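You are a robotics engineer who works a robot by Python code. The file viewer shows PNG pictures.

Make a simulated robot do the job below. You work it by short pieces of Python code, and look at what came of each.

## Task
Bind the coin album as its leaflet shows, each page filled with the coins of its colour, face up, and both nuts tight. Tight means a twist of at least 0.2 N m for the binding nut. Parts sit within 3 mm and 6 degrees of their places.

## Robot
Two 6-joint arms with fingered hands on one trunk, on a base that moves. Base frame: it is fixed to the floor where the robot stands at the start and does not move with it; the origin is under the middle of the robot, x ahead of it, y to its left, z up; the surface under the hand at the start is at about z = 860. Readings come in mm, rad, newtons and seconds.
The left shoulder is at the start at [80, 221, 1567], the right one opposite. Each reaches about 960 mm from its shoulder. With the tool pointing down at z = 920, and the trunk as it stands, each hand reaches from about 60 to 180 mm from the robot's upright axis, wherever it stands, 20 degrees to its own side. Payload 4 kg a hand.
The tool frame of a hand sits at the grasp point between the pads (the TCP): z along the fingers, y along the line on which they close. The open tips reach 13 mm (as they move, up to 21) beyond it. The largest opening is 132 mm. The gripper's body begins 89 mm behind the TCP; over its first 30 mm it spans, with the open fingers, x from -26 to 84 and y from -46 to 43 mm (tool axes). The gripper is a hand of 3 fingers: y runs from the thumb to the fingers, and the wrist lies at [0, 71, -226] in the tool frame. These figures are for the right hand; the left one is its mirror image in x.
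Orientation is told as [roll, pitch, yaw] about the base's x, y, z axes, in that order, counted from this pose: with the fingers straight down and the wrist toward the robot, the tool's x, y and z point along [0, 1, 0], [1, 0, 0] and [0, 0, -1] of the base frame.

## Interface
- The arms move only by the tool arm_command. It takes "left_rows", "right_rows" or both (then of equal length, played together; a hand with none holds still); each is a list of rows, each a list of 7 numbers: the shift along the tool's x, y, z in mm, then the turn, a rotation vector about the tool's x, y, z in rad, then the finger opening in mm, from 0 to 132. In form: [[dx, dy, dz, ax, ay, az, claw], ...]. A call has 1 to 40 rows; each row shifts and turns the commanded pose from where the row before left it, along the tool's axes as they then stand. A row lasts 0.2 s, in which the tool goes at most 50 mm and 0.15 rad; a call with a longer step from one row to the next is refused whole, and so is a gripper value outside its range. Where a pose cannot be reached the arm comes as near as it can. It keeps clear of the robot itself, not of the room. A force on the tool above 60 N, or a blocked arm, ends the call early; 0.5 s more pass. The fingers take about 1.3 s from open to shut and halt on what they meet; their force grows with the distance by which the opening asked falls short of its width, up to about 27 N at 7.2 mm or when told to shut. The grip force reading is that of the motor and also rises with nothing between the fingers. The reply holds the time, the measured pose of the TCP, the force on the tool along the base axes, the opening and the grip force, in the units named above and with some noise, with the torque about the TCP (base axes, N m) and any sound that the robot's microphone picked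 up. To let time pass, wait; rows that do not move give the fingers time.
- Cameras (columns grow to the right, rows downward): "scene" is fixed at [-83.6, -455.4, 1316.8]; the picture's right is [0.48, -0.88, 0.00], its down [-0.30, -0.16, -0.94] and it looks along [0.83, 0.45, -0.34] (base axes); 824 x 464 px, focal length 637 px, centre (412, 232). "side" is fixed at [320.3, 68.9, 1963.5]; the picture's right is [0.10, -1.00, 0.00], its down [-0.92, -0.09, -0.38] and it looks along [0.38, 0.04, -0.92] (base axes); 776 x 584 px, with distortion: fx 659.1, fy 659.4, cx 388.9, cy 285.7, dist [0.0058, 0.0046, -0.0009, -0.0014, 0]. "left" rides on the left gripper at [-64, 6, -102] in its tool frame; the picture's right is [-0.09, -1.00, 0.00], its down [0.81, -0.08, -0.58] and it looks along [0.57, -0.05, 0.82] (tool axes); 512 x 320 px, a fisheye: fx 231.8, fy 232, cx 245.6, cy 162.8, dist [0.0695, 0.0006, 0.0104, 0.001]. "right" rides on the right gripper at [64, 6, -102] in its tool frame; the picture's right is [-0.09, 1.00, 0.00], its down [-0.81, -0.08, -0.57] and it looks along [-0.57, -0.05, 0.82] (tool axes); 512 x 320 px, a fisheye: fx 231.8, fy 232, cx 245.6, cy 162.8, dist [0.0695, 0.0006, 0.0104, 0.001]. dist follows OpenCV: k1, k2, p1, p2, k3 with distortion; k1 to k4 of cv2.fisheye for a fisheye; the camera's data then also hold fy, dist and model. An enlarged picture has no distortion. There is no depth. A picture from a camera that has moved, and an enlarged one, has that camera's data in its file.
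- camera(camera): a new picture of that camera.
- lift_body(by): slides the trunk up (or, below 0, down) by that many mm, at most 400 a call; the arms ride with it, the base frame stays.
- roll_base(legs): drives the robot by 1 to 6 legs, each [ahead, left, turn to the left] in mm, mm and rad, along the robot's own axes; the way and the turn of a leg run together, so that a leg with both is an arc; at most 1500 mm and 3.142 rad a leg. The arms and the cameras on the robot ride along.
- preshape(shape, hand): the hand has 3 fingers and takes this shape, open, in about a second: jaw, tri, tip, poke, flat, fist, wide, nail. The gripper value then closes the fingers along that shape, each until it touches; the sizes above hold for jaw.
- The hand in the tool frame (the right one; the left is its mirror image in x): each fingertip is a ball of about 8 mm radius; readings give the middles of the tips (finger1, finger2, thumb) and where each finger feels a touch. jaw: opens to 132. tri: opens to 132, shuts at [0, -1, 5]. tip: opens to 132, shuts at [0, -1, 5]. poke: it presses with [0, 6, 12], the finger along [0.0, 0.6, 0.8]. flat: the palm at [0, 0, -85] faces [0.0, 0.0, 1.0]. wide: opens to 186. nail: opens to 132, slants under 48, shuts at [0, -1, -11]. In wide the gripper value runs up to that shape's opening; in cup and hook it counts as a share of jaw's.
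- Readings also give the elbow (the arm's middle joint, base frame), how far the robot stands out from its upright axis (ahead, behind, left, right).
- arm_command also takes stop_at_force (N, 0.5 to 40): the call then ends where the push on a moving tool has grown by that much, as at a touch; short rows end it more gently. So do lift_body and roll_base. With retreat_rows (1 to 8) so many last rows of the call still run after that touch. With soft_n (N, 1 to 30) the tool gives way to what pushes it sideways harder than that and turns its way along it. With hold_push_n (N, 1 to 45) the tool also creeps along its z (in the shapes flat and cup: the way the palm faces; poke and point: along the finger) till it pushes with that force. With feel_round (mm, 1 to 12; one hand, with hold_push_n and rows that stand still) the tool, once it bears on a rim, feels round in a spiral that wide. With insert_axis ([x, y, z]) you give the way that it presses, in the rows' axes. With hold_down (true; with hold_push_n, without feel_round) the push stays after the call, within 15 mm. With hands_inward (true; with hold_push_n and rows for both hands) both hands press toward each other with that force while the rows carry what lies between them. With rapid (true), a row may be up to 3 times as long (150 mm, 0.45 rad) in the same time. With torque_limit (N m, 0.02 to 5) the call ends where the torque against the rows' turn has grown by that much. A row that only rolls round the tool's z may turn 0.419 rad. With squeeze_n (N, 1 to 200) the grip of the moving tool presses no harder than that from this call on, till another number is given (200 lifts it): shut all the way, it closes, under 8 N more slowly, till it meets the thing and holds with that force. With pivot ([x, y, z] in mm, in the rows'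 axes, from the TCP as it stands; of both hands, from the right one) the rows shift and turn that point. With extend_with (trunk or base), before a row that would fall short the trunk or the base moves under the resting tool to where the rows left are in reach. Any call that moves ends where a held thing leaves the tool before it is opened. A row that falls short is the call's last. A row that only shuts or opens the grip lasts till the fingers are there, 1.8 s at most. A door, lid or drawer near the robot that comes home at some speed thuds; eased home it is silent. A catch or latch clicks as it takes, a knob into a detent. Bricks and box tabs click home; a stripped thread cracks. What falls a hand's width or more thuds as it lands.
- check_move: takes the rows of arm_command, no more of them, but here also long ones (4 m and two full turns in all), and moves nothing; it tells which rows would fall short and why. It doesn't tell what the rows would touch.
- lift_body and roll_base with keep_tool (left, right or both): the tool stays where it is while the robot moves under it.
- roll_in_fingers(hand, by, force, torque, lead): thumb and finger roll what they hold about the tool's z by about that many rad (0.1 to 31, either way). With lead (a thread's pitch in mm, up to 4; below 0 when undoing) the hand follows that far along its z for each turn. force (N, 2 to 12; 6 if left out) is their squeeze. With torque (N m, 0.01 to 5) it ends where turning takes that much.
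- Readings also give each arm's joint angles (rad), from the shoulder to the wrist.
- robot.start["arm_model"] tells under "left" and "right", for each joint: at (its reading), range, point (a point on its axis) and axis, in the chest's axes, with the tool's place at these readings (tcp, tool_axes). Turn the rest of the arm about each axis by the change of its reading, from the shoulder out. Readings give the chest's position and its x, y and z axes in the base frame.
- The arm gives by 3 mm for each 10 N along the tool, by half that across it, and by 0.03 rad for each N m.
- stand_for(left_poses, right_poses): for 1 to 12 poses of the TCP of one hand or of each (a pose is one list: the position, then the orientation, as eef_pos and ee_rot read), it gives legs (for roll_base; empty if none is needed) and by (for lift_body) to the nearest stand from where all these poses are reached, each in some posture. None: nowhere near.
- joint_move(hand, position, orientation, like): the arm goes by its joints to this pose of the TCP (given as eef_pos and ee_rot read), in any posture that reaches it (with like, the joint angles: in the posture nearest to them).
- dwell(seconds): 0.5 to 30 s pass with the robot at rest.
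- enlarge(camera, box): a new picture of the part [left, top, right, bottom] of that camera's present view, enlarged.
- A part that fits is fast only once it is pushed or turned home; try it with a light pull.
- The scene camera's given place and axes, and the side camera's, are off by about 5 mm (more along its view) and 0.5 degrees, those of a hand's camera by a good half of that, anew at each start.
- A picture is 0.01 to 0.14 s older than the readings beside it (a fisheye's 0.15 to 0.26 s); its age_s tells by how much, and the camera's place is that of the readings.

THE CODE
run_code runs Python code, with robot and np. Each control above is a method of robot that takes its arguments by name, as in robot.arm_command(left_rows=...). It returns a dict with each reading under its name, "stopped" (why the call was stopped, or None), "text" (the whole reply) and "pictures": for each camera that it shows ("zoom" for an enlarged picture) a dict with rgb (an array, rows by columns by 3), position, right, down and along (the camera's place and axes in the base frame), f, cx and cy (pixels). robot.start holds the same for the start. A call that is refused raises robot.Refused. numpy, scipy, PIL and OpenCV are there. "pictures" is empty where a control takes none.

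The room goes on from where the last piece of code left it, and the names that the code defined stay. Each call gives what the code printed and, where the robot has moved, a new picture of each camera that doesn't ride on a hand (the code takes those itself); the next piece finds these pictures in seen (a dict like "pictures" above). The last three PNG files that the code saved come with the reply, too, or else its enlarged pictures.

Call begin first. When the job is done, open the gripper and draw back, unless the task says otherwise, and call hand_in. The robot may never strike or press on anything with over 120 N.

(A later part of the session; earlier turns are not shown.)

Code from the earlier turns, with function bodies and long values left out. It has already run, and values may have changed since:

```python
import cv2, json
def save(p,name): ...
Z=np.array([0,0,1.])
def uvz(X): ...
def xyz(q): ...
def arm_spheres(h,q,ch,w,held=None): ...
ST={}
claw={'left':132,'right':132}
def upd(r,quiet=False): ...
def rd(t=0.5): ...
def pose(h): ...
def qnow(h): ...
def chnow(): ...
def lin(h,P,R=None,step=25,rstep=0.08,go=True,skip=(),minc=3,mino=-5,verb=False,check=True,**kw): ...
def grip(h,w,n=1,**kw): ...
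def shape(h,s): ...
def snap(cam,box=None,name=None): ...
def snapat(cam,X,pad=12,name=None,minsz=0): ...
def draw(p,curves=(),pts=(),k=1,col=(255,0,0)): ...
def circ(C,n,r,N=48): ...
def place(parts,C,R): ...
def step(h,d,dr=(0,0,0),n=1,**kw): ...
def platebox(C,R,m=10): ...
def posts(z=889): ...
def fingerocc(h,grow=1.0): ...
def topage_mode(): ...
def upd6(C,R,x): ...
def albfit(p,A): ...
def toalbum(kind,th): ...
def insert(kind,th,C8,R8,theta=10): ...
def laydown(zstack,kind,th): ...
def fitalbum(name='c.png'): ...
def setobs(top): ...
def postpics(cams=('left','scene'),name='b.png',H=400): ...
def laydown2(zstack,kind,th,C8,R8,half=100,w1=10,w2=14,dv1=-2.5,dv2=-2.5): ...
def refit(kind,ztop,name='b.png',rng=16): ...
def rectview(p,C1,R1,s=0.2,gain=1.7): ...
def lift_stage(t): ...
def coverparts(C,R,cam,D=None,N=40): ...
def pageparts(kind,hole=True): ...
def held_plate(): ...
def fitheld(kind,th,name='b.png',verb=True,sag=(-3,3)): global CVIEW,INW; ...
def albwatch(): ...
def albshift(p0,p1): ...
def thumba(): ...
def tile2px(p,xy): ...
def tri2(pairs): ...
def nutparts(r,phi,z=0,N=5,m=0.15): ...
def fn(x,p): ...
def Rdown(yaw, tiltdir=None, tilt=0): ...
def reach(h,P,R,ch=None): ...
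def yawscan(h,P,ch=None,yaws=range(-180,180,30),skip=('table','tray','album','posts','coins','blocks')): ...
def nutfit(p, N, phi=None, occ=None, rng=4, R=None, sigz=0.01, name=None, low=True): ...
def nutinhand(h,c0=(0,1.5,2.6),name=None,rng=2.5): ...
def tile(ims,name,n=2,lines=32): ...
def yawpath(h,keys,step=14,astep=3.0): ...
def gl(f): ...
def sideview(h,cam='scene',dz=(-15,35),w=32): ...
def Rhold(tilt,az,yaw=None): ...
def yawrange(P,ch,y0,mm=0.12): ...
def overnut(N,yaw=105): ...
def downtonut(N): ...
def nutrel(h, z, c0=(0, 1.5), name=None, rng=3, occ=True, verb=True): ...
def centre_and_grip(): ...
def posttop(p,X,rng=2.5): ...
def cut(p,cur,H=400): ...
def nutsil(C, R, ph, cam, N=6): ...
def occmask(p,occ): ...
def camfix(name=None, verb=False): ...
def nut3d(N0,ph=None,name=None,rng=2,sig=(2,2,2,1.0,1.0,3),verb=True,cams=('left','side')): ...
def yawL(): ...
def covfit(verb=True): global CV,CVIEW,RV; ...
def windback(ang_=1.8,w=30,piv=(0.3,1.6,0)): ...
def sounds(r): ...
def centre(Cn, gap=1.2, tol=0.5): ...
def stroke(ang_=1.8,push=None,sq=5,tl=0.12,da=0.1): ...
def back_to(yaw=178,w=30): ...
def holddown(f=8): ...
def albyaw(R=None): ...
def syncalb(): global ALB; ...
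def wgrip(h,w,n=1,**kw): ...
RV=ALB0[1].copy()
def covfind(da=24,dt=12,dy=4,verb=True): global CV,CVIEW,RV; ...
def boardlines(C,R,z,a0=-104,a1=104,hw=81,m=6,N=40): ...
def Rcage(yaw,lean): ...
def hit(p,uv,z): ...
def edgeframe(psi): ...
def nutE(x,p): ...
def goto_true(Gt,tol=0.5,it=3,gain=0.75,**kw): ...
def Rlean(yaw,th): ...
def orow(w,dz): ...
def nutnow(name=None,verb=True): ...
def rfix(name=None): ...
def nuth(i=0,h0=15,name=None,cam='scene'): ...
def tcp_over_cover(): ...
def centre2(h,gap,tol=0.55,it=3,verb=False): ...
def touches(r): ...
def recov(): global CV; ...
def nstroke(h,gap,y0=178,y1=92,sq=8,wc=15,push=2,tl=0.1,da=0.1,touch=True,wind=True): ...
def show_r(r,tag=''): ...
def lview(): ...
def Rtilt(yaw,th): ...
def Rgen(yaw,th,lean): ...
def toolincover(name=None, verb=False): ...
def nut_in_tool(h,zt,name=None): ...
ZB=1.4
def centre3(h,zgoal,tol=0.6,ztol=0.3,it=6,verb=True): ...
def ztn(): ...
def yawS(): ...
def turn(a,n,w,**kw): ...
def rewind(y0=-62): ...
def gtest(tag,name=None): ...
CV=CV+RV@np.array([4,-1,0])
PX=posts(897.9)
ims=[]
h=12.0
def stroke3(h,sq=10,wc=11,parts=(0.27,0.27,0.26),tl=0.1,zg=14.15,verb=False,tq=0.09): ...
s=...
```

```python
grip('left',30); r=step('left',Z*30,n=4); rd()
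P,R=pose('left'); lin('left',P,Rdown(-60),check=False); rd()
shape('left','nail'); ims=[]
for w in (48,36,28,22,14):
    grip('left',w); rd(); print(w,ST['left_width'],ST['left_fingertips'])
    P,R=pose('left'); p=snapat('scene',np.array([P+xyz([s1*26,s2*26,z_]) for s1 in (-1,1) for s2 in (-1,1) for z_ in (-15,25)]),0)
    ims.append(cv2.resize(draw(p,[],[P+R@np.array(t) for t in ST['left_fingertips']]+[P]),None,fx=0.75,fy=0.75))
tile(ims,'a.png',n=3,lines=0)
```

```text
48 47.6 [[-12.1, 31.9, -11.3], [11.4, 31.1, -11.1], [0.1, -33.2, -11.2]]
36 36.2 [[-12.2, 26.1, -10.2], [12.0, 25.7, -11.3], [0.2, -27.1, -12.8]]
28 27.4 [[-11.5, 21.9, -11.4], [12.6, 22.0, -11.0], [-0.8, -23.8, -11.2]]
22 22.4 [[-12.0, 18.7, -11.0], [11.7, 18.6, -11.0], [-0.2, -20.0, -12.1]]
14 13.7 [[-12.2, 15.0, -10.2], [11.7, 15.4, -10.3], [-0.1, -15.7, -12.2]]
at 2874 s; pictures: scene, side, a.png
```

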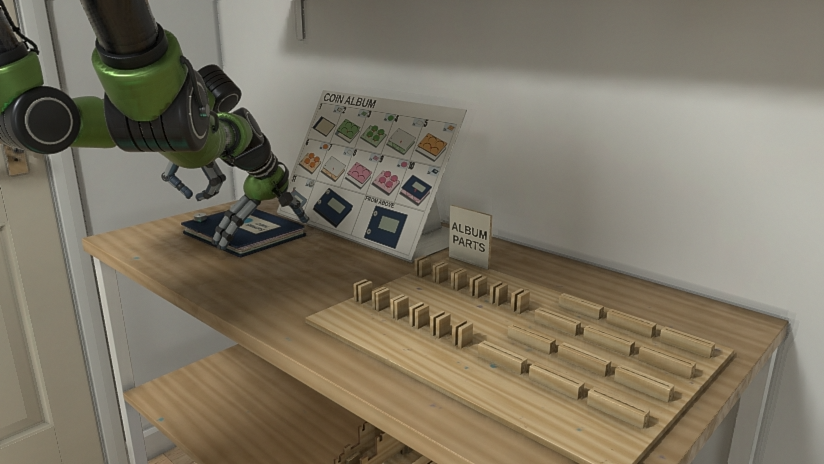

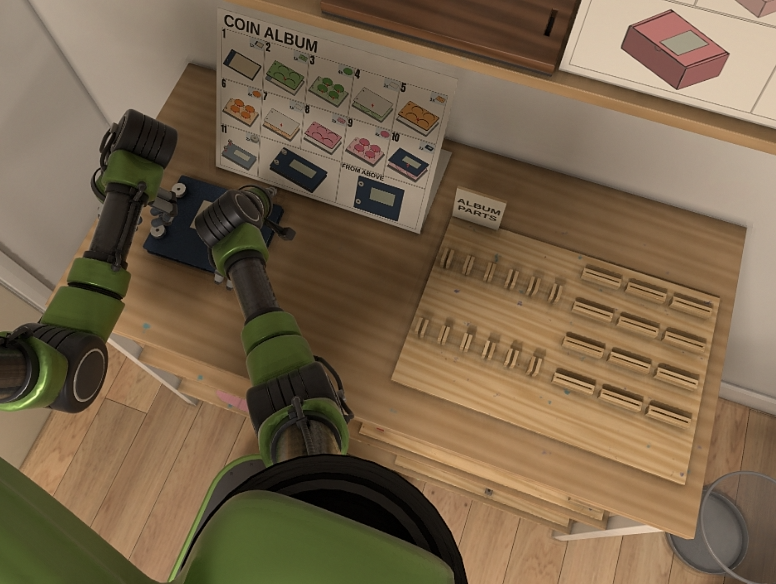

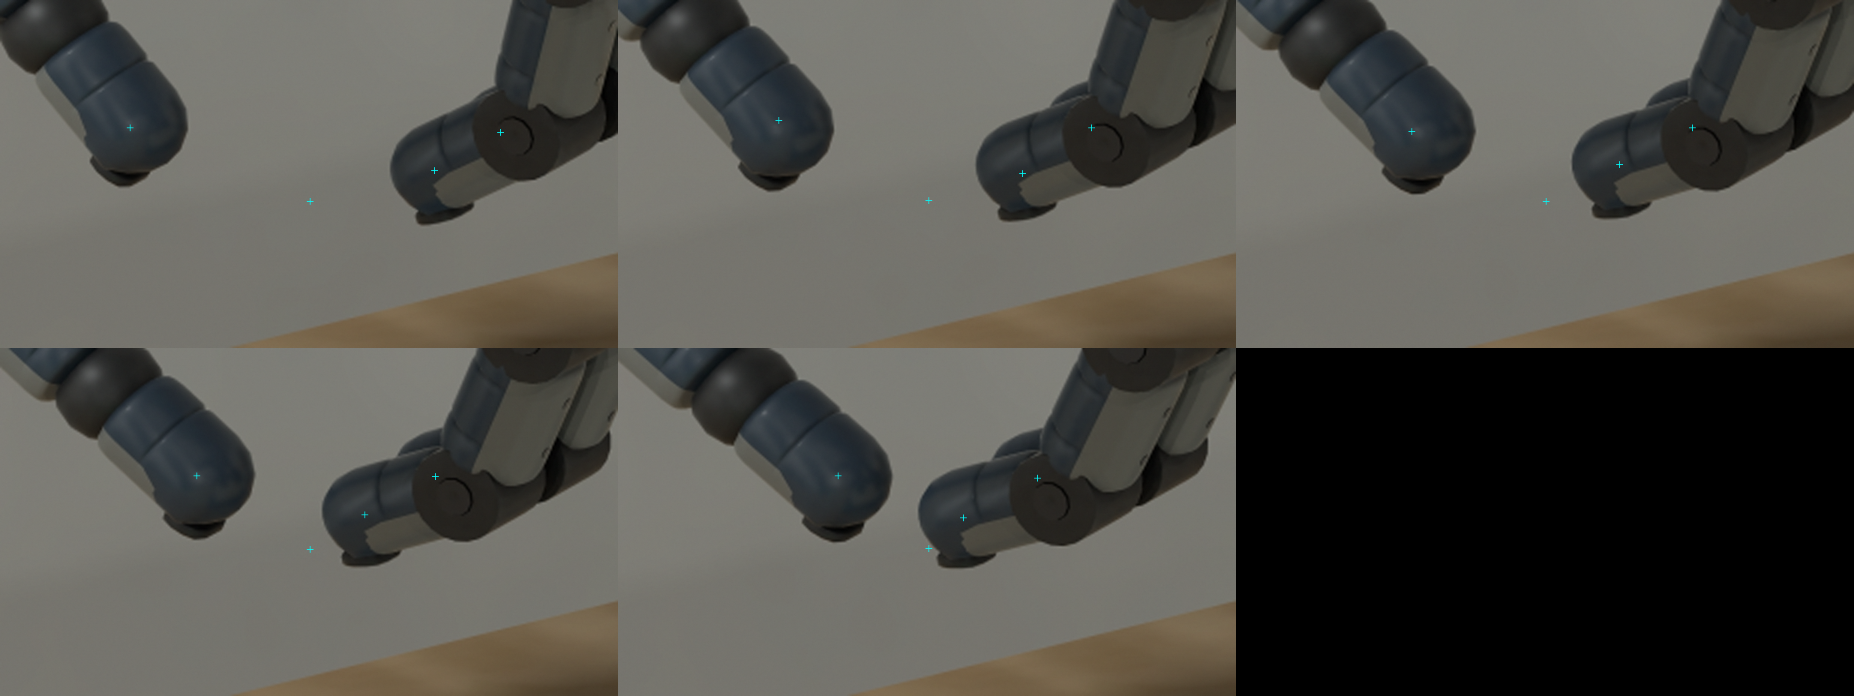

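```python
shape('left','jaw'); grip('left',30); rd()
covfit(); covfit(); syncalb(); PX=posts(897.9); print(nuth(0,12.0,None,'right'))
TH=3.5; NC=np.array([0.3,2.6,4.5])
def centre3(h,zgoal,tol=0.6,ztol=0.3,it=6,verb=True):
    for k in range(it):
        zt=pose('left')[0][2]-882.9-ZB; d,ph,inl=nut_in_tool(h,zt); R=pose('left')[1]
        e=d-R@NC; e[2]=zgoal-zt
        if verb: print('   zt',zt.round(2),'err',uvz(e).round(1),'phi',round(ph),inl)
        if (np.abs(e[:2]).max()<tol and abs(e[2])<ztol) or k==it-1: break
        step('left',e*np.array([0.7,0.7,0.8]),n=max(2,int(abs(e[2])/3))); rd()
    return zt,e,ph
lin('left',PX[0]+xyz([0,2,16]),Rtilt(-80,TH),check=False); rd()
h=12.0
centre3(h,19,tol=1.0,ztol=2,verb=False); centre3(h,14.5,tol=0.6,ztol=0.36,it=9)
for wc,sq,n in ((22,5,2),(17,5,2),(17,5,2),(13,7.5,2),(13,7.5,2)):
    r=upd(robot.arm_command(left_rows=[[0,0,0,0,0,0,wc]]*n,squeeze_n=sq)); claw['left']=wc; show_r(r,wc); print('      ',np.array(r['left_fingertips'])[:,1:].ravel())
save(snapat('scene',circ(PX[0]-Z*5,Z,28),0),'c.png')
for k in range(2):
    r=turn(0.17,3,13,torque_limit=0.12); show_r(r,round(yawS())); print('      ',np.array(r['left_fingertips'])[:,1:].ravel())
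    if r['stopped']: break
if not r['stopped']: grip('left',30)
```

```text
cover [716.83 644.29] yaw 0.24 41 0.21
  cover [716.83 644.32] yaw 0.22 41 0.19
(11.83, -0.86, array([-0.4, -0.4]), 50, 51)
   zt 19.2 err [ 0.1 -0.5 -4.7] phi 29 94
   zt 14.9 err [-0.3  0.6 -0.4] phi 29 99
   zt 14.6 err [-0.1 -0.5 -0.1] phi 28 84
22 t 2885.7 w 21.6 gf 0.1 F [-0.5, -0.2, 0.0] T [-0.02, 0.01, 0.01] z 898.9 None RF [0.1, -0.5, 0.2]  []
       [ 19.1   5.1  19.4   4.5 -20.3   4. ]
17 t 2886.5 w 20.1 gf 4.3 F [0.7, -1.1, 0.5] T [0.02, 0.0, 0.01] z 898.8 [5.0, 5.6, 4.3] RF [0.3, -0.1, 0.3]  []
       [ 18.1   4.4  17.5   5.5 -17.1   2.3]
17 t 2887.0 w 19.6 gf 4.9 F [-0.2, -0.5, 0.0] T [0.01, 0.0, -0.02] z 898.8 [5.0, 4.6, 4.3] RF [-0.6, 0.2, -0.1]  []
       [ 18.1   4.4  17.5   5.5 -15.7   3.2]
13 t 2887.6 w 18.9 gf 7.5 F [0.7, -1.2, 0.5] T [0.02, -0.02, 0.0] z 898.8 [5.5, 5.1, 4.6] RF [0.3, 0.5, -1.2]  []
       [ 16.6   4.6  17.5   5.5 -15.7   3.2]
13 t 2888.1 w 19.4 gf 7.7 F [0.9, -0.2, 0.1] T [0.0, -0.01, -0.01] z 898.7 [5.6, 5.7, 4.1] RF [-0.3, -0.3, 0.1]  []
       [ 16.6   4.6  17.5   5.5 -15.7   3.2]
-89 t 2889.1 w 19.4 gf 8.2 F [1.7, 1.7, -1.0] T [0.02, -0.01, 0.12] z 898.7 [5.4, 5.1, 4.4] RF [-0.7, 0.2, -0.5]  []
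       [ 16.9   4.9  17.6   4.9 -15.7   3.2]
-99 t 2890.3 w 19.4 gf 7.7 F [1.1, 0.4, -0.3] T [0.02, 0.03, 0.15] z 898.2 [5.2, 5.0, 3.5] RF [-0.3, 0.9, 0.1]  []
       [ 16.9   4.9  17.6   4.9 -15.7   3.2]
at 2892 s; pictures: scene, side, c.png
```

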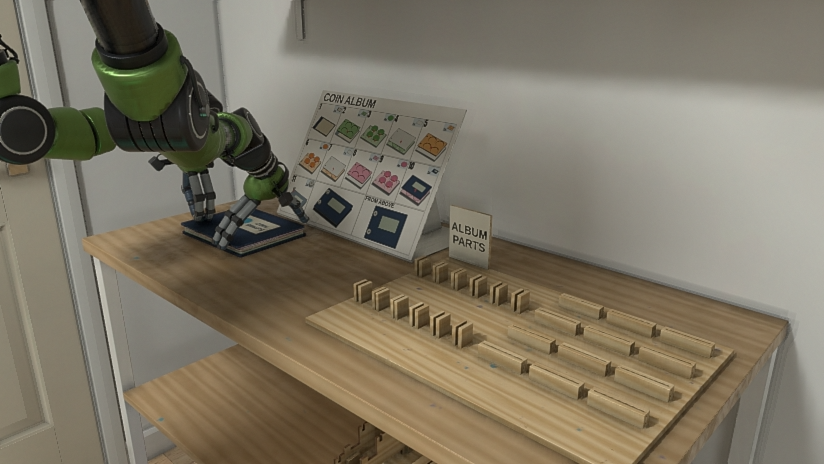

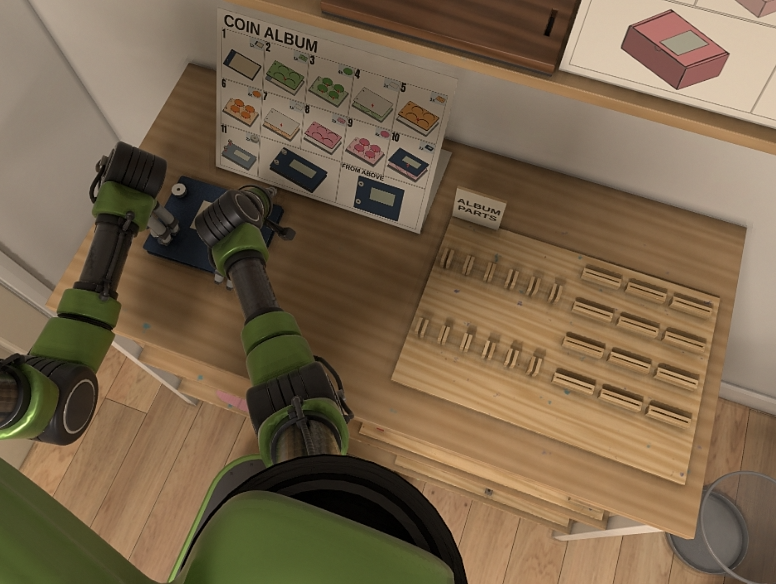

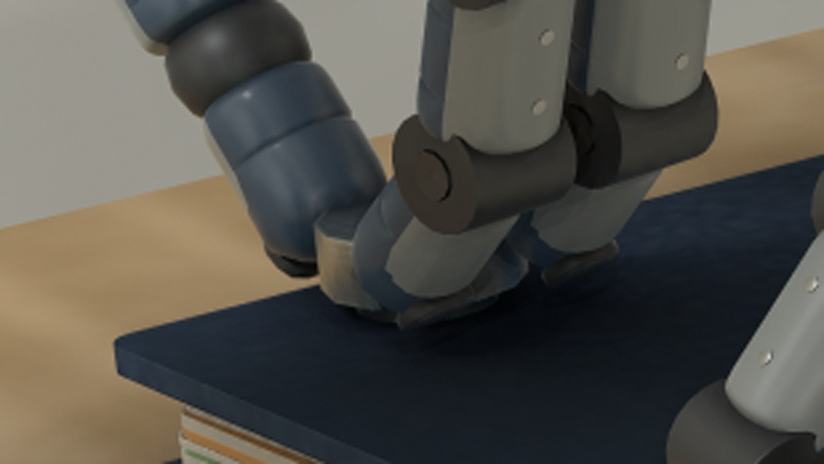

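```python
r=step('left',Z*22,n=3); rd(); covfit(); covfit(); print(nuth(0,12.0,None,'right'),nuth(1,12.4,None,'right'))
p=snap('right'); X,Tn=place(coverparts(CV,RV,p['position']),CV,RV); save(draw(p,[X],k=2),'a.png')
```

```text
cover [716.25 643.97] yaw 0.44 50 0.19
  cover [716.26 643.97] yaw 0.44 50 0.19
(11.86, -0.97, array([-0.3, -0.3]), 53, 52) (12.44, -0.68, array([-0.3, -0.1]), 51, 53)
at 2893 s; pictures: scene, side, a.png
```

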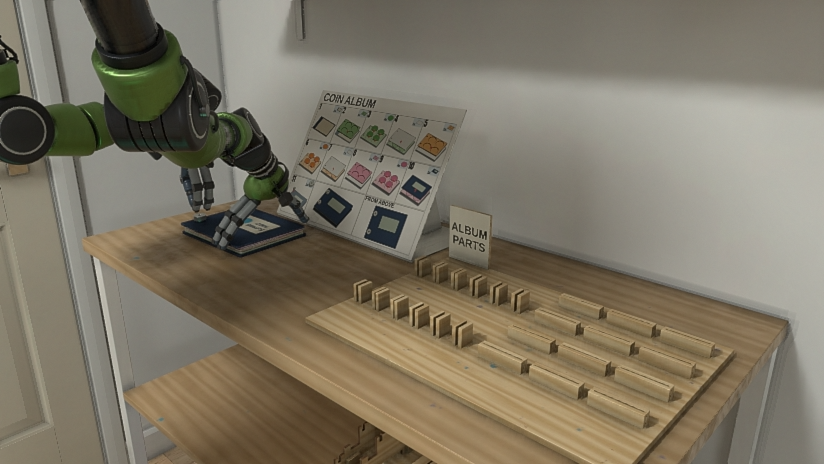

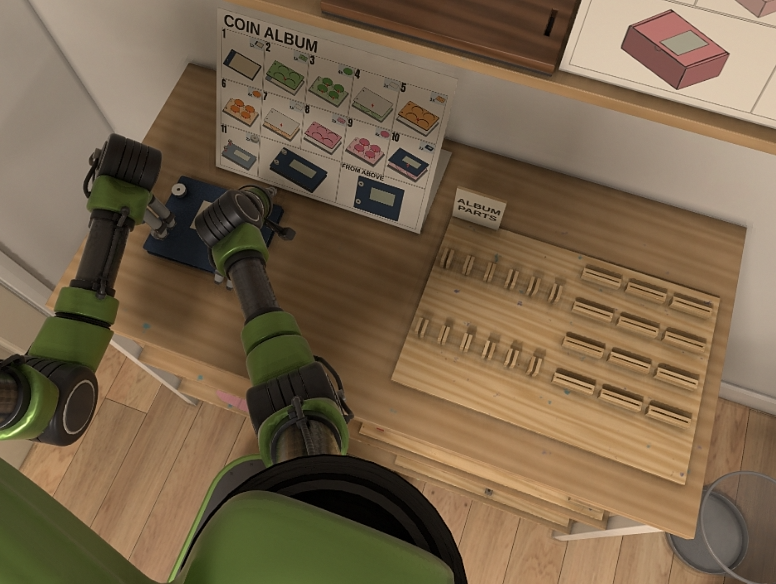

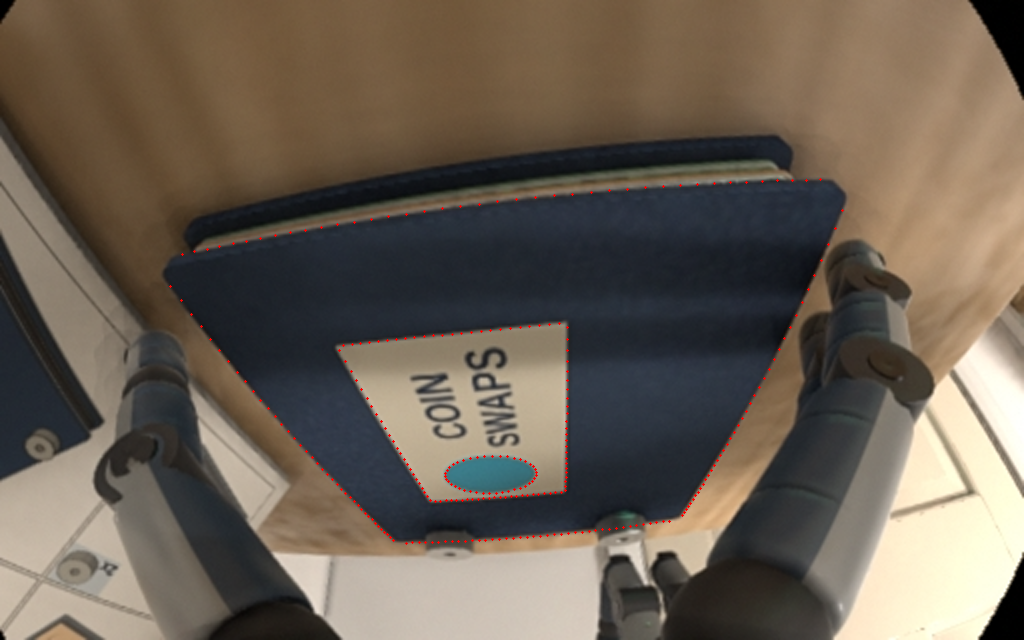

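```python
syncalb(); PX=posts(897.9)
lin('left',pose('left')[0],Rtilt(-78,TH),check=False); rd()
def meanT(n=4,w=None):
    Ts=[];
    for i in range(n):
        r=robot.dwell(seconds=0.5) if False else robot.arm_command(left_rows=[[0,0,0,0,0,0,claw['left']]]); Ts.append(r['left_wrist_torque'])
    upd(r); return np.mean(Ts,0),r
def tz_nut(Tm,F):
    # torque about the nut's axis (vertical), from the torque about the TCP
    R=pose('left')[1]; d=R@NC/1000; return Tm[2]-np.cross(d,F)[2]
def gentle_grip(seq=((22,5),(17,5),(13,7.5),(12,11),(11,15))):
    for wc,sq in seq:
        r=upd(robot.arm_command(left_rows=[[0,0,0,0,0,0,wc]]*2,squeeze_n=sq)); claw['left']=wc; show_r(r,(wc,sq))
        if wc<20 and r['left_width']<16.5: return False
    return True
def coveryaw():
    C_,R_,x,inf,p=rfix(); return round(albyaw(R_),2)
centre3(h,19,tol=1.0,ztol=2,verb=False); zt,e,ph=centre3(h,14.5,tol=0.6,ztol=0.36,it=9); print('phi',ph,'album yaw',coveryaw())
T0=meanT()[0]; print('T0',T0)
if gentle_grip():
    print('T grip',meanT()[0])
    for k in range(6):
        r=turn(0.07,2,claw['left'],torque_limit=0.25); Tm,r2=meanT(3); show_r(r2,round(yawS())); print('      meanTz',(Tm[2]-T0[2]).round(3),'album',coveryaw())
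        if r['stopped'] or r2['left_width']<16 or Tm[2]-T0[2]>0.27: break
else: grip('left',30)
save(snap('left',[190,110,310,230]),'a.png')
```

```text
zt 19.0 err [-0.2  0.  -4.5] phi 18 87
   zt 15.4 err [-0.3  0.1 -0.9] phi 18 80
   zt 15.2 err [ 0.7  0.6 -0.7] phi 20 107
   zt 13.3 err [-0.5 -0.4  1.2] phi 17 56
   zt 14.4 err [ 0.1 -0.   0.1] phi 18 79
phi 18.016767394313195 album yaw 0.54
T0 [-0.01 -0.    0.01]
(22, 5) t 2906.7 w 23.1 gf 0.2 F [0.7, -0.6, 0.8] T [-0.03, -0.02, -0.02] z 898.8 None RF [0.3, -0.3, -0.5]  []
(17, 5) t 2907.7 w 19.9 gf 4.8 F [-0.1, -1.6, 0.7] T [0.0, 0.04, 0.01] z 898.7 [5.6, 4.7, 4.4] RF [0.2, -0.4, -1.3]  []
(13, 7.5) t 2908.3 w 19.0 gf 7.3 F [0.0, -1.2, -0.4] T [-0.01, -0.01, -0.02] z 898.7 [5.1, 5.1, 4.3] RF [0.7, 0.3, 0.7]  []
(12, 11) t 2908.9 w 19.3 gf 10.4 F [-0.9, -1.7, -0.7] T [-0.02, 0.02, -0.1] z 898.5 [5.2, 5.3, 3.3] RF [0.3, 0.5, -0.1]  []
(11, 15) t 2909.5 w 18.8 gf 15.0 F [-0.4, 0.3, 0.1] T [-0.01, -0.02, -0.05] z 898.4 [4.4, 4.4, 3.6] RF [-0.5, -0.6, -0.2]  []
T grip [-0.01  0.   -0.08]
-82 t 2912.3 w 18.2 gf 14.7 F [-0.4, -0.4, -0.7] T [0.0, -0.03, 0.01] z 898.4 [5.0, 4.8, 4.1] RF [0.3, -0.9, -0.3]  []
      meanTz -0.014 album 0.54
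-86 t 2913.9 w 18.1 gf 15.2 F [1.4, -0.5, 0.3] T [-0.04, 0.01, 0.05] z 898.4 [4.9, 5.8, 3.5] RF [-0.1, 0.5, 0.4]  []
      meanTz 0.046 album 0.52
-90 t 2915.5 w 17.9 gf 14.8 F [0.8, -0.5, 0.4] T [0.0, 0.01, 0.1] z 898.6 [5.5, 4.8, 3.6] RF [-0.4, -0.6, 0.0]  []
      meanTz 0.086 album 0.92
-94 t 2917.1 w 17.8 gf 15.4 F [3.3, 1.3, -0.1] T [-0.01, -0.01, 0.11] z 899.9 [4.8, 4.7, 4.1] RF [0.4, 0.2, 0.9]  []
      meanTz 0.112 album 0.75
-98 t 2919.0 w 17.9 gf 15.2 F [1.3, -0.8, -0.3] T [0.02, 0.01, 0.11] z 899.8 [5.2, 4.5, 4.0] RF [-0.3, -0.6, 0.0]  []
      meanTz 0.106 album 0.65
-102 t 2920.8 w 18.4 gf 14.5 F [0.9, -2.2, 0.3] T [-0.01, -0.02, 0.1] z 899.8 [4.5, 5.2, 3.6] RF [0.2, 0.7, -0.8]  []
      meanTz 0.112 album 0.65
at 2921 s; pictures: scene, side, a.png
```

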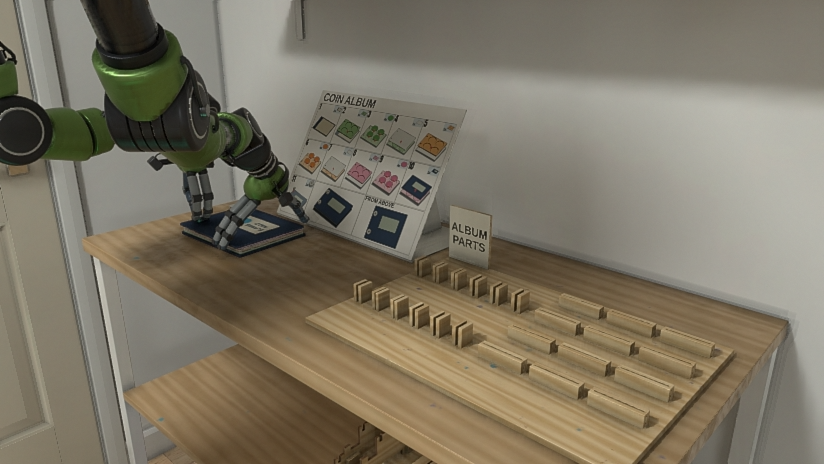

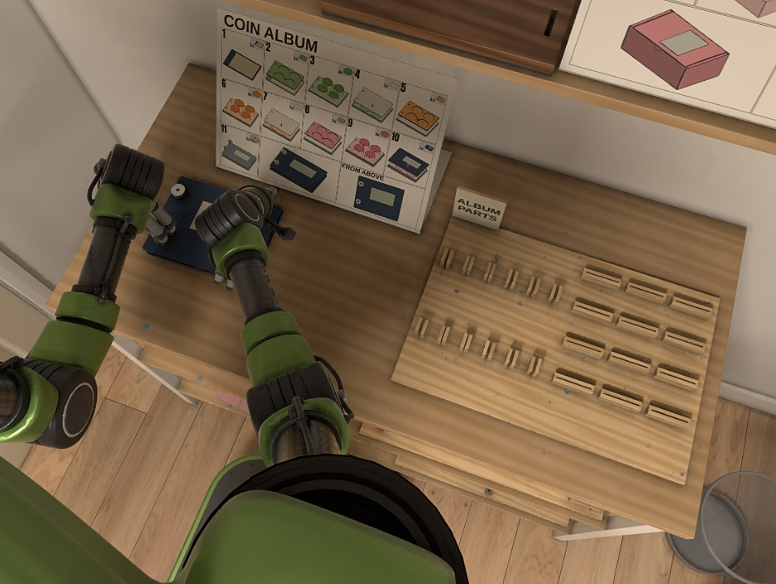

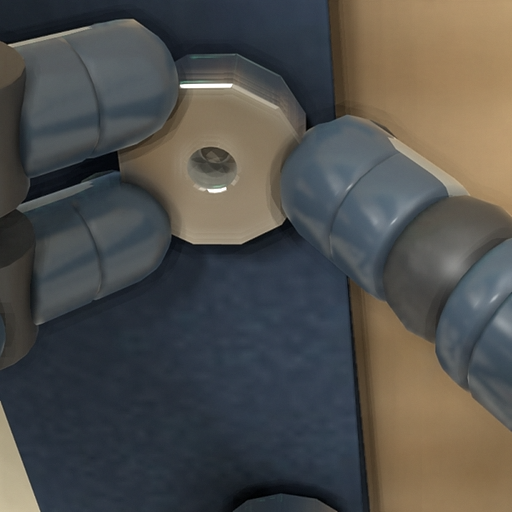

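```python
def tight_stroke(h,y0=-75,parts=(0.2,0.12,0.12,0.12),goal=0.27,sqs=((22,5),(17,5),(13,7.5),(12,11),(11,15)),zg=14.5,watch=True):
    rewind(y0); zt,e,ph=centre3(h,zg,tol=0.65,ztol=0.38,it=9,verb=False); print('START zt',round(zt,2),'err',uvz(e).round(1),'phi',round(ph,1),'yaw',round(yawS()),'album',coveryaw() if watch else '')
    T0=meanT(3)[0]
    for wc,sq in sqs:
        r=upd(robot.arm_command(left_rows=[[0,0,0,0,0,0,wc]]*2,squeeze_n=sq)); claw['left']=wc
        if wc<20 and r['left_width']<16.5: show_r(r,'soft'); return 'soft',0
    show_r(r,'grip'); best=0
    for a in parts:
        r=turn(a,max(2,int(a/0.05)),claw['left'],torque_limit=0.36); Tm,r2=meanT(3); tz=Tm[2]-T0[2]; best=max(best,tz)
        print('   ',round(yawS()),'Tz',round(tz,3),'end',r['left_wrist_torque'][2],'w',r2['left_width'],'gf',r2['left_gripper_force'],'F',r2['left_contact_force'],'z',r2['left_eef_pos'][2],'album',coveryaw() if watch else '',(r['stopped'] or '')[:100],sounds(r)[:-1])
        if r['stopped']: return 'stopped',tz
        if r2['left_width']<16: return 'soft',tz
        if tz>goal: return 'tight',tz
    return 'ok',best
for k in range(3):
    s=tight_stroke(12.0); print(s)
    if s[0]!='ok': break
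if s[0] in('ok','soft'): grip('left',30)
```

```text
START zt 14.8 err [ 0.3  0.2 -0.3] phi 11.8 yaw -75 album 0.7
grip t 2933.5 w 19.5 gf 10.7 F [0.3, 0.0, 0.1] T [-0.01, -0.04, 0.01] z 899.1 [4.3, 4.9, 3.6] RF [-0.2, 0.8, -0.3]  []
    -86 Tz 0.06 end 0.04 w 19.7 gf 15.0 F [-1.1, 1.0, 0.7] z 898.1 album 0.63  []
    -93 Tz 0.053 end 0.05 w 19.7 gf 15.2 F [1.9, -0.3, -0.2] z 898.3 album 0.67  []
    -100 Tz 0.117 end 0.09 w 18.3 gf 14.9 F [1.1, -2.1, 0.3] z 898.4 album 0.82  []
    -107 Tz 0.137 end 0.11 w 18.3 gf 15.0 F [0.7, -2.7, 0.3] z 899.7 album 0.75  []
('ok', np.float64(0.1366666666666667))
START zt 14.2 err [-0.5 -0.   0.3] phi 4.2 yaw -75 album 0.79
grip t 2954.0 w 18.7 gf 15.6 F [-0.3, -0.2, 0.0] T [0.03, 0.0, 0.07] z 899.0 [3.7, 4.8, 4.4] RF [0.6, 0.3, -1.0]  []
    -86 Tz 0.153 end 0.11 w 18.3 gf 15.7 F [-0.4, -0.3, -0.1] z 899.0 album 0.73  []
    -93 Tz 0.107 end 0.14 w 18.3 gf 15.2 F [-0.6, 1.0, 0.3] z 898.7 album 0.66  []
    -100 Tz 0.083 end 0.06 w 17.8 gf 15.5 F [-0.1, 0.6, -0.2] z 899.0 album 0.22  []
    -107 Tz 0.127 end 0.15 w 18.1 gf 15.2 F [1.4, 1.6, 0.5] z 898.8 album 0.27  []
('ok', np.float64(0.15333333333333335))
START zt 14.7 err [-0.4 -0.5 -0.2] phi 20.3 yaw -75 album 0.27
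grip t 2975.5 w 17.7 gf 15.2 F [0.5, -0.9, 1.9] T [0.0, -0.02, 0.02] z 899.9 [5.6, 6.2, 4.0] RF [-0.2, 0.2, 0.5]  []
    -86 Tz 0.13 end 0.14 w 17.0 gf 14.9 F [1.8, 0.7, 2.4] z 900.3 album 0.26  []
    -93 Tz 0.147 end 0.14 w 17.0 gf 14.9 F [2.1, -0.7, 2.6] z 902.0 album 0.27  []
    -100 Tz -0.003 end 0.07 w 17.6 gf 15.3 F [0.9, -1.3, 9.3] z 903.0 album 0.33  []
    -107 Tz 0.147 end 0.16 w 17.8 gf 14.8 F [0.8, -1.2, 9.5] z 903.1 album 0.26  []
('ok', np.float64(0.14666666666666667))
at 2986 s; pictures: scene, side, 3756_zoom.png, 3761_zoom.png, 3766_zoom.png
```

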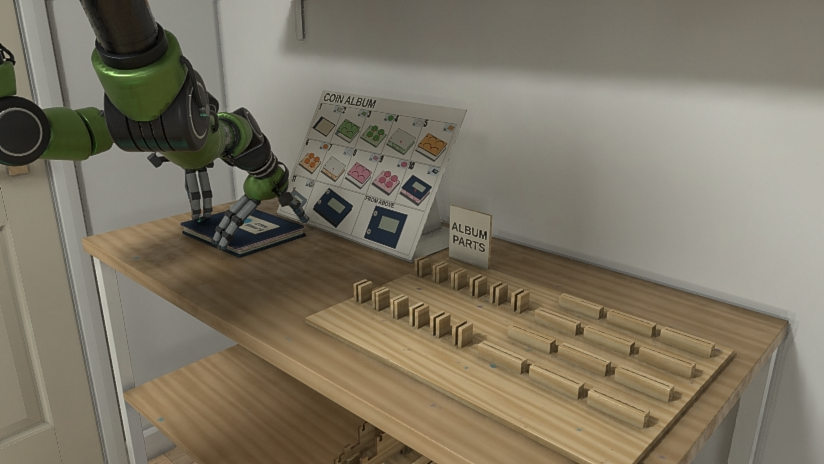

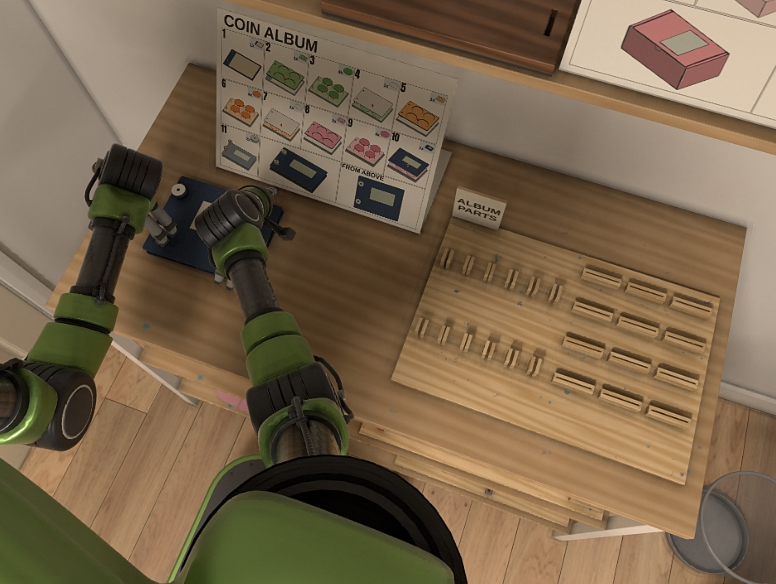

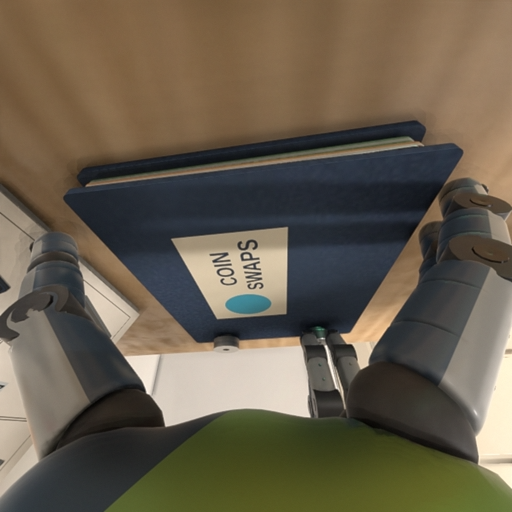

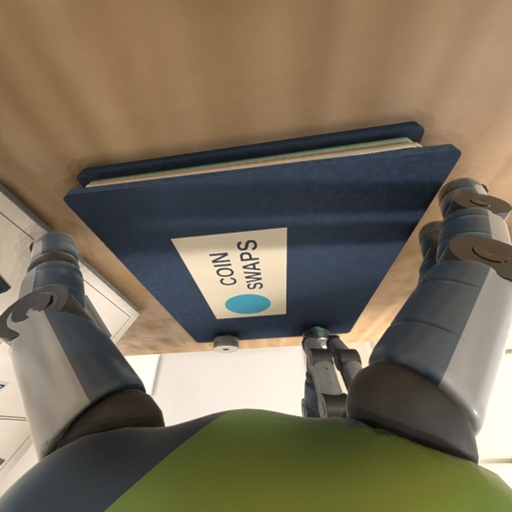

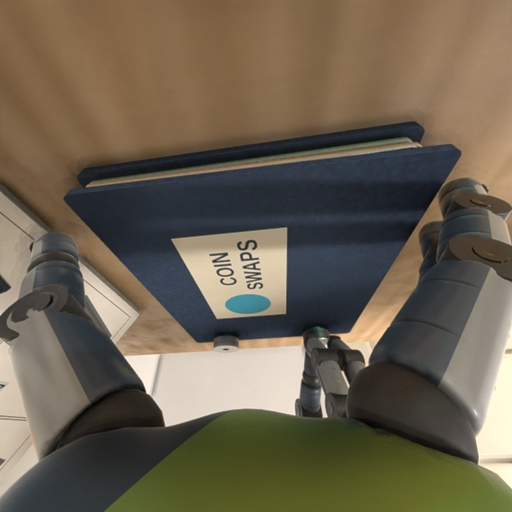

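```python
wgrip('right',185,2)
def phase(h,n=2):
    zt=ztn(); ps_=[nut_in_tool(h,zt) for i in range(n)]; a=np.angle(np.mean([np.exp(1j*np.radians(p[1]*12))*p[2] for p in ps_]))
    return np.degrees(a)/12%30,[p[2] for p in ps_]
def setyaw(y):
    a=np.radians(yawS()-y); r=turn(a,max(2,int(np.ceil(abs(a)/0.13))),30); rd()
def tight_stroke(h,goal=0.27,sqs=((22,5),(17,5),(13,7.5),(12,12),(11,17),(10.5,23)),zg=13.55,watch=True,da=0.06,off=15,ymin=-111):
    grip('left',30); step('left',Z*max(0,16.5-ztn()),n=1); rd()
    if yawS()<-95: setyaw(-85)
    ph,inl=phase(h); y0=-70-((-70-ph-off)%30); 
    if y0<-96: y0+=30
    setyaw(y0); zt,e,ph2=centre3(h,zg,tol=0.65,ztol=0.38,it=10,verb=False)
    print('START phi',round(ph,1),inl,'yaw',round(yawS(),1),'zt',round(zt,2),'err',uvz(e).round(1),'album',coveryaw() if watch else '')
    T0=meanT(3)[0]
    for wc,sq in sqs:
        r=upd(robot.arm_command(left_rows=[[0,0,0,0,0,0,wc]]*2,squeeze_n=sq)); claw['left']=wc
        if wc<20 and r['left_width']<15: show_r(r,'soft'); return 'soft',0
    show_r(r,'grip'); print('     ',r['left_fingertips']); best=0; ys=yawS()
    while yawS()-np.degrees(da)>ymin:
        r=turn(da,2,claw['left'],torque_limit=0.3); Tm,r2=meanT(2); tz=(2*Tm[2]+r['left_wrist_torque'][2])/3-T0[2]; best=max(best,tz)
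        print('   ',round(yawS()),'Tz',round(tz,3),'w',r2['left_width'],'gf',r2['left_gripper_force'],'F',r2['left_contact_force'],'z',r2['left_eef_pos'][2],'album',coveryaw() if watch else '',(r['stopped'] or '')[:100],sounds(r)[:-1])
        if r['stopped']: return 'stopped',tz
        if r2['left_width']<14.5: return 'soft',tz
        if r2['left_contact_force'][2]>6: return 'riding',best
        if tz>goal: return 'tight',tz
        if tz<best-0.07: return 'slip',best
    return 'ok',best
s=tight_stroke(11.9); print(s)
save(snap('left',[190,110,310,230]),'a.png'); save(snapat('scene',circ(PX[0]-Z*5,Z,28),0),'c.png')
if s[0] not in('tight','stopped'): grip('left',30)
```

```text
START phi 8.9 [60, 60] yaw -66.4 zt 13.3 err [-0.1  0.1  0.2] album 0.32
soft t 2997.2 w 14.1 gf 5.1 F [1.0, 1.0, 0.1] T [0.0, 0.05, 0.04] z 897.6 [4.4, 7.8, 3.3] RF [-0.4, -0.6, 0.5]  []
('soft', 0)
at 2998 s; pictures: scene, side, a.png, c.png
```

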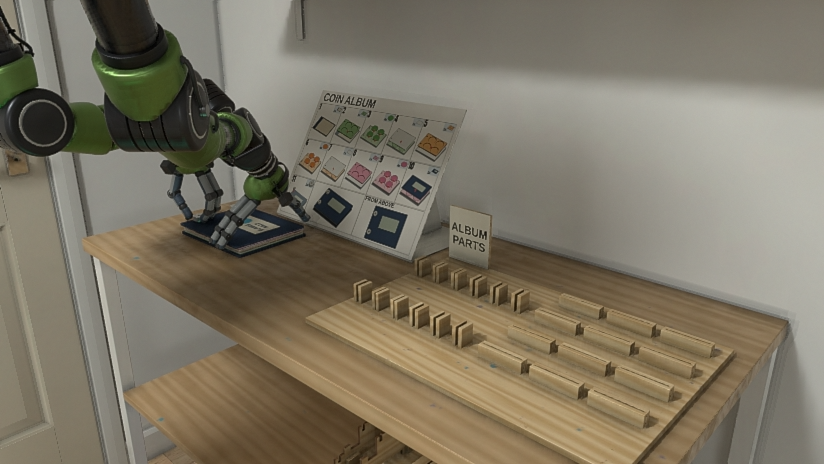

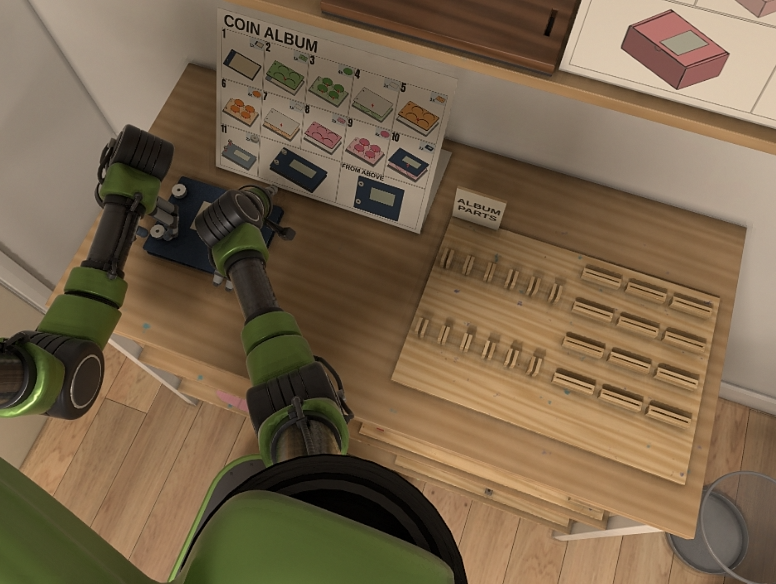

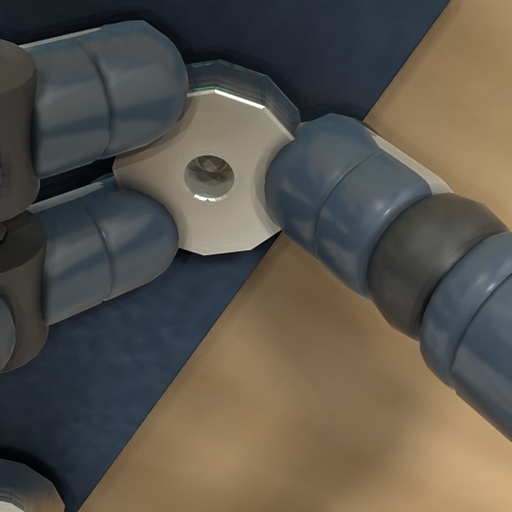

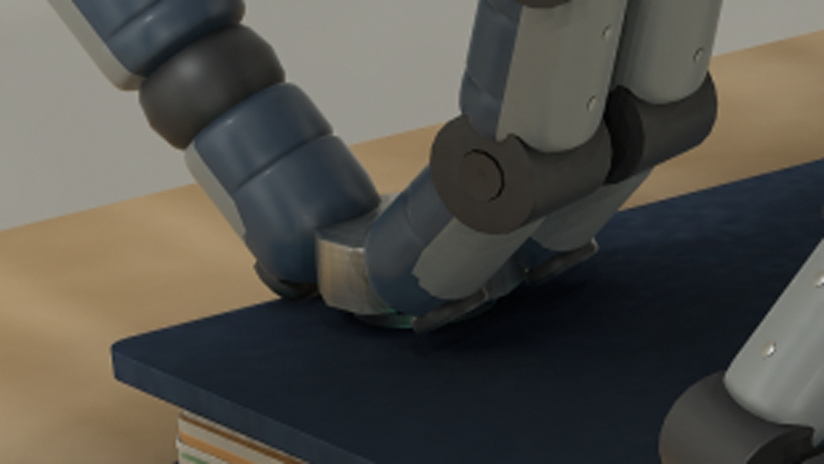

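```python
def tight_stroke(h,goal=0.27,sqs=((22,5),(17,5),(13,7.5),(12,12),(11,17),(10.5,23)),zg=14.15,watch=True,da=0.06,ymin=-112,sink=0.9,yr=(-96,-77)):
    grip('left',30); step('left',Z*max(0,16.5-ztn()),n=1); rd()
    if yawS()<-95 or yawS()>-76: setyaw(-85)
    ph,inl=phase(h); ys=np.arange(yr[0],yr[1]+.1,1.0); o=(ys-ph-11)%30; y0=ys[np.argmin(np.abs(o-4)+0.02*np.abs(ys+80))]
    setyaw(y0); zt,e,ph2=centre3(h,zg,tol=0.65,ztol=0.33,it=12,verb=False)
    print('START phi',round(ph,1),inl,'yaw',round(yawS(),1),'offset',round((yawS()-ph)%30),'zt',round(zt,2),'err',uvz(e).round(1),'album',coveryaw() if watch else '')
    T0=meanT(3)[0]
    for wc,sq in sqs:
        r=upd(robot.arm_command(left_rows=[[0,0,0,0,0,0,wc]]*2,squeeze_n=sq)); claw['left']=wc
        if wc<20 and r['left_width']<15: show_r(r,'soft'); return 'soft',0
        if sq==12 and sink: r=step('left',-Z*sink,n=1); show_r(r,'sink')
    show_r(r,'grip'); print('     ',r['left_fingertips']); best=0
    while yawS()-np.degrees(da)>ymin:
        r=turn(da,2,claw['left'],torque_limit=0.3); Tm,r2=meanT(2); tz=(2*Tm[2]+r['left_wrist_torque'][2])/3-T0[2]; best=max(best,tz)
        print('   ',round(yawS()),'Tz',round(tz,3),'w',r2['left_width'],'gf',r2['left_gripper_force'],'F',r2['left_contact_force'],'z',r2['left_eef_pos'][2],'album',coveryaw() if watch else '',(r['stopped'] or '')[:100],sounds(r)[:-1])
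        if r['stopped']: return 'stopped',tz
        if r2['left_width']<14.5: return 'soft',tz
        if r2['left_contact_force'][2]>7: return 'riding',best
        if tz>goal: return 'tight',tz
        if tz<best-0.07: return 'slip',best
    return 'ok',best
s=tight_stroke(11.9); print(s)
save(snap('left',[190,110,310,230]),'a.png'); save(snapat('scene',circ(PX[0]-Z*5,Z,28),0),'c.png')
if s[0] not in('tight','stopped'): grip('left',30)
```

```text
START phi 14.9 [73, 74] yaw -90.2 offset 15 zt 14.3 err [-0.5  0.3 -0.2] album 0.24
sink t 3012.3 w 19.1 gf 11.8 F [0.7, 1.2, 0.9] T [0.0, 0.01, -0.01] z 898.2 [4.1, 3.9, 3.7] RF [-0.2, -0.1, -0.3]  []
grip t 3013.3 w 19.9 gf 23.0 F [1.2, 1.2, 1.6] T [-0.06, 0.01, -0.07] z 897.2 [4.1, 3.5, 3.0] RF [0.4, 0.5, -0.3]  []
      [[-11.9, 17.0, 5.3], [12.3, 15.5, 3.7], [0.5, -14.7, 3.1]]
    -94 Tz 0.003 w 19.9 gf 16.3 F [1.9, 0.6, 0.7] z 897.4 album 0.31  []
    -97 Tz 0.023 w 19.9 gf 23.0 F [0.7, 0.4, -0.2] z 897.2 album 0.39  []
    -100 Tz 0.03 w 17.6 gf 22.9 F [0.0, -0.4, -0.6] z 896.9 album 0.84  []
    -103 Tz 0.08 w 16.4 gf 22.4 F [0.0, -1.0, 0.1] z 896.9 album 0.78  []
    -107 Tz 0.117 w 17.1 gf 21.7 F [0.7, -0.6, -0.8] z 896.5 album 0.53  []
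    -110 Tz 0.197 w 17.0 gf 21.8 F [2.8, 1.0, -0.4] z 896.4 album 0.64  []
('ok', np.float64(0.19666666666666668))
at 3023 s; pictures: scene, side, a.png, c.png
```

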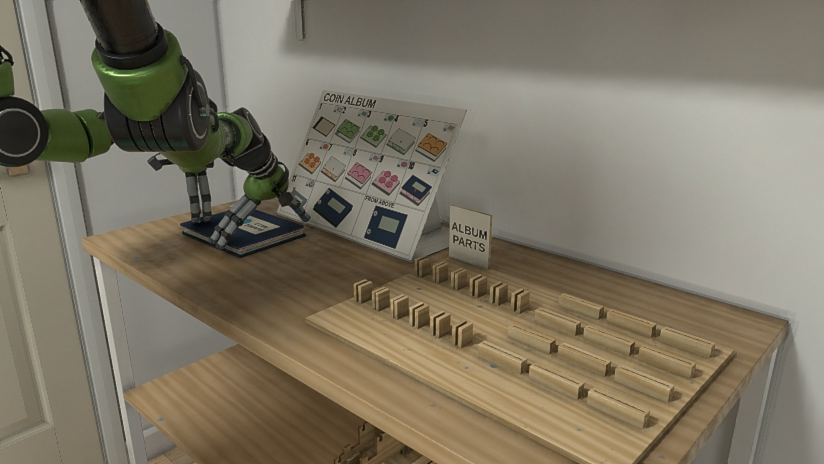

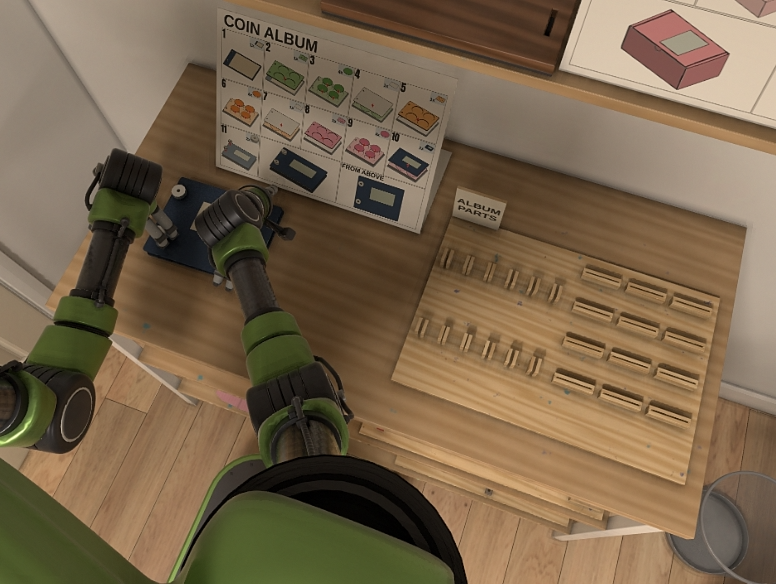

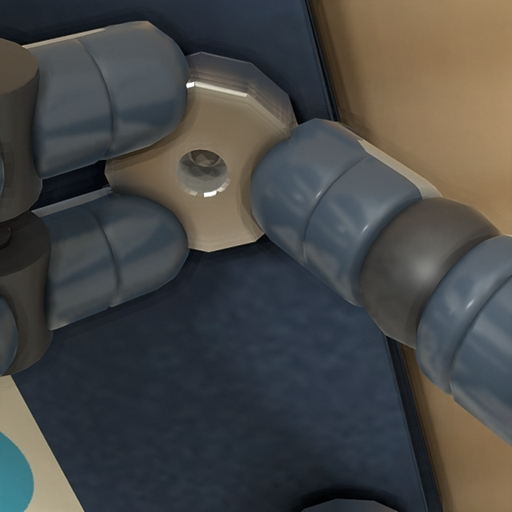

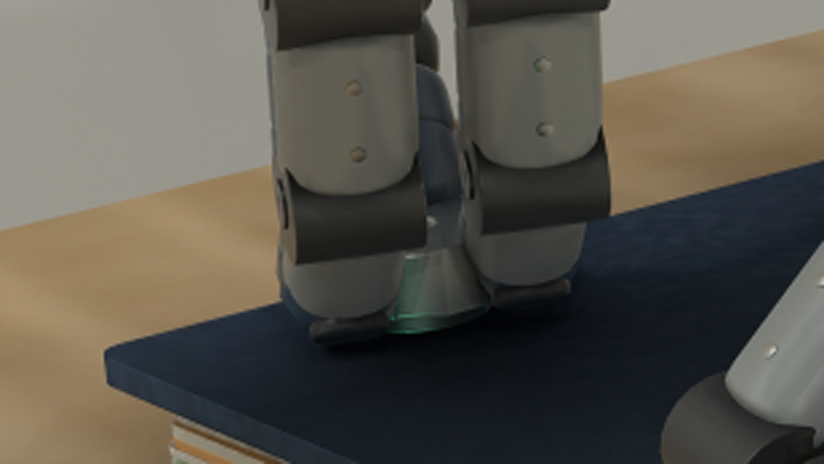

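```python
def phase2(i,h=11.9,name=None):
    # lift clear and read the nut's angle against the album's, unoccluded
    grip('left',34); r=step('left',Z*max(0,30-ztn()),n=3); rd()
    if abs(yawS()+88)>6: a=np.radians(yawS()+88); turn(a,max(2,int(np.ceil(abs(a)/0.13))),34); rd()
    covfit(False); syncalb(); N0=posts(882.9+h)[i]; out=[]
    for cam,dz in (('left',ZB),('side',0)):
        p=snapat(cam,circ(N0+Z*dz,Z,22),1); occ=fingerocc('left',1.0) if cam=='left' else np.vstack([fingerocc('left',1.5),arm_spheres('left',qnow('left'),chnow(),34,None)])
        N,ph,inf=nutfit(p,N0+Z*dz,occ=occ,rng=3,name=(name if cam=='left' else None)); out.append((cam,round(float(np.degrees(ph)),1),inf['inl']))
    print('PHASE',out,'album',coveryaw()); return out[0][1]
ph=phase2(0,name='a.png'); save(snapat('scene',circ(PX[0]-Z*8,Z,22),0),'c.png'); print(nuth(0,12.0,'b.png','right'),nuth(1,12.4,None,'right'))
```

```text
PHASE [('left', 18.6, 102), ('side', 18.7, 13)] album 0.68
(11.78, -1.07, array([-0. , -0.2]), 50, 40) (12.52, -0.64, array([ 0. , -0.1]), 48, 53)
at 3027 s; pictures: scene, side, a.png, c.png, b.png
```

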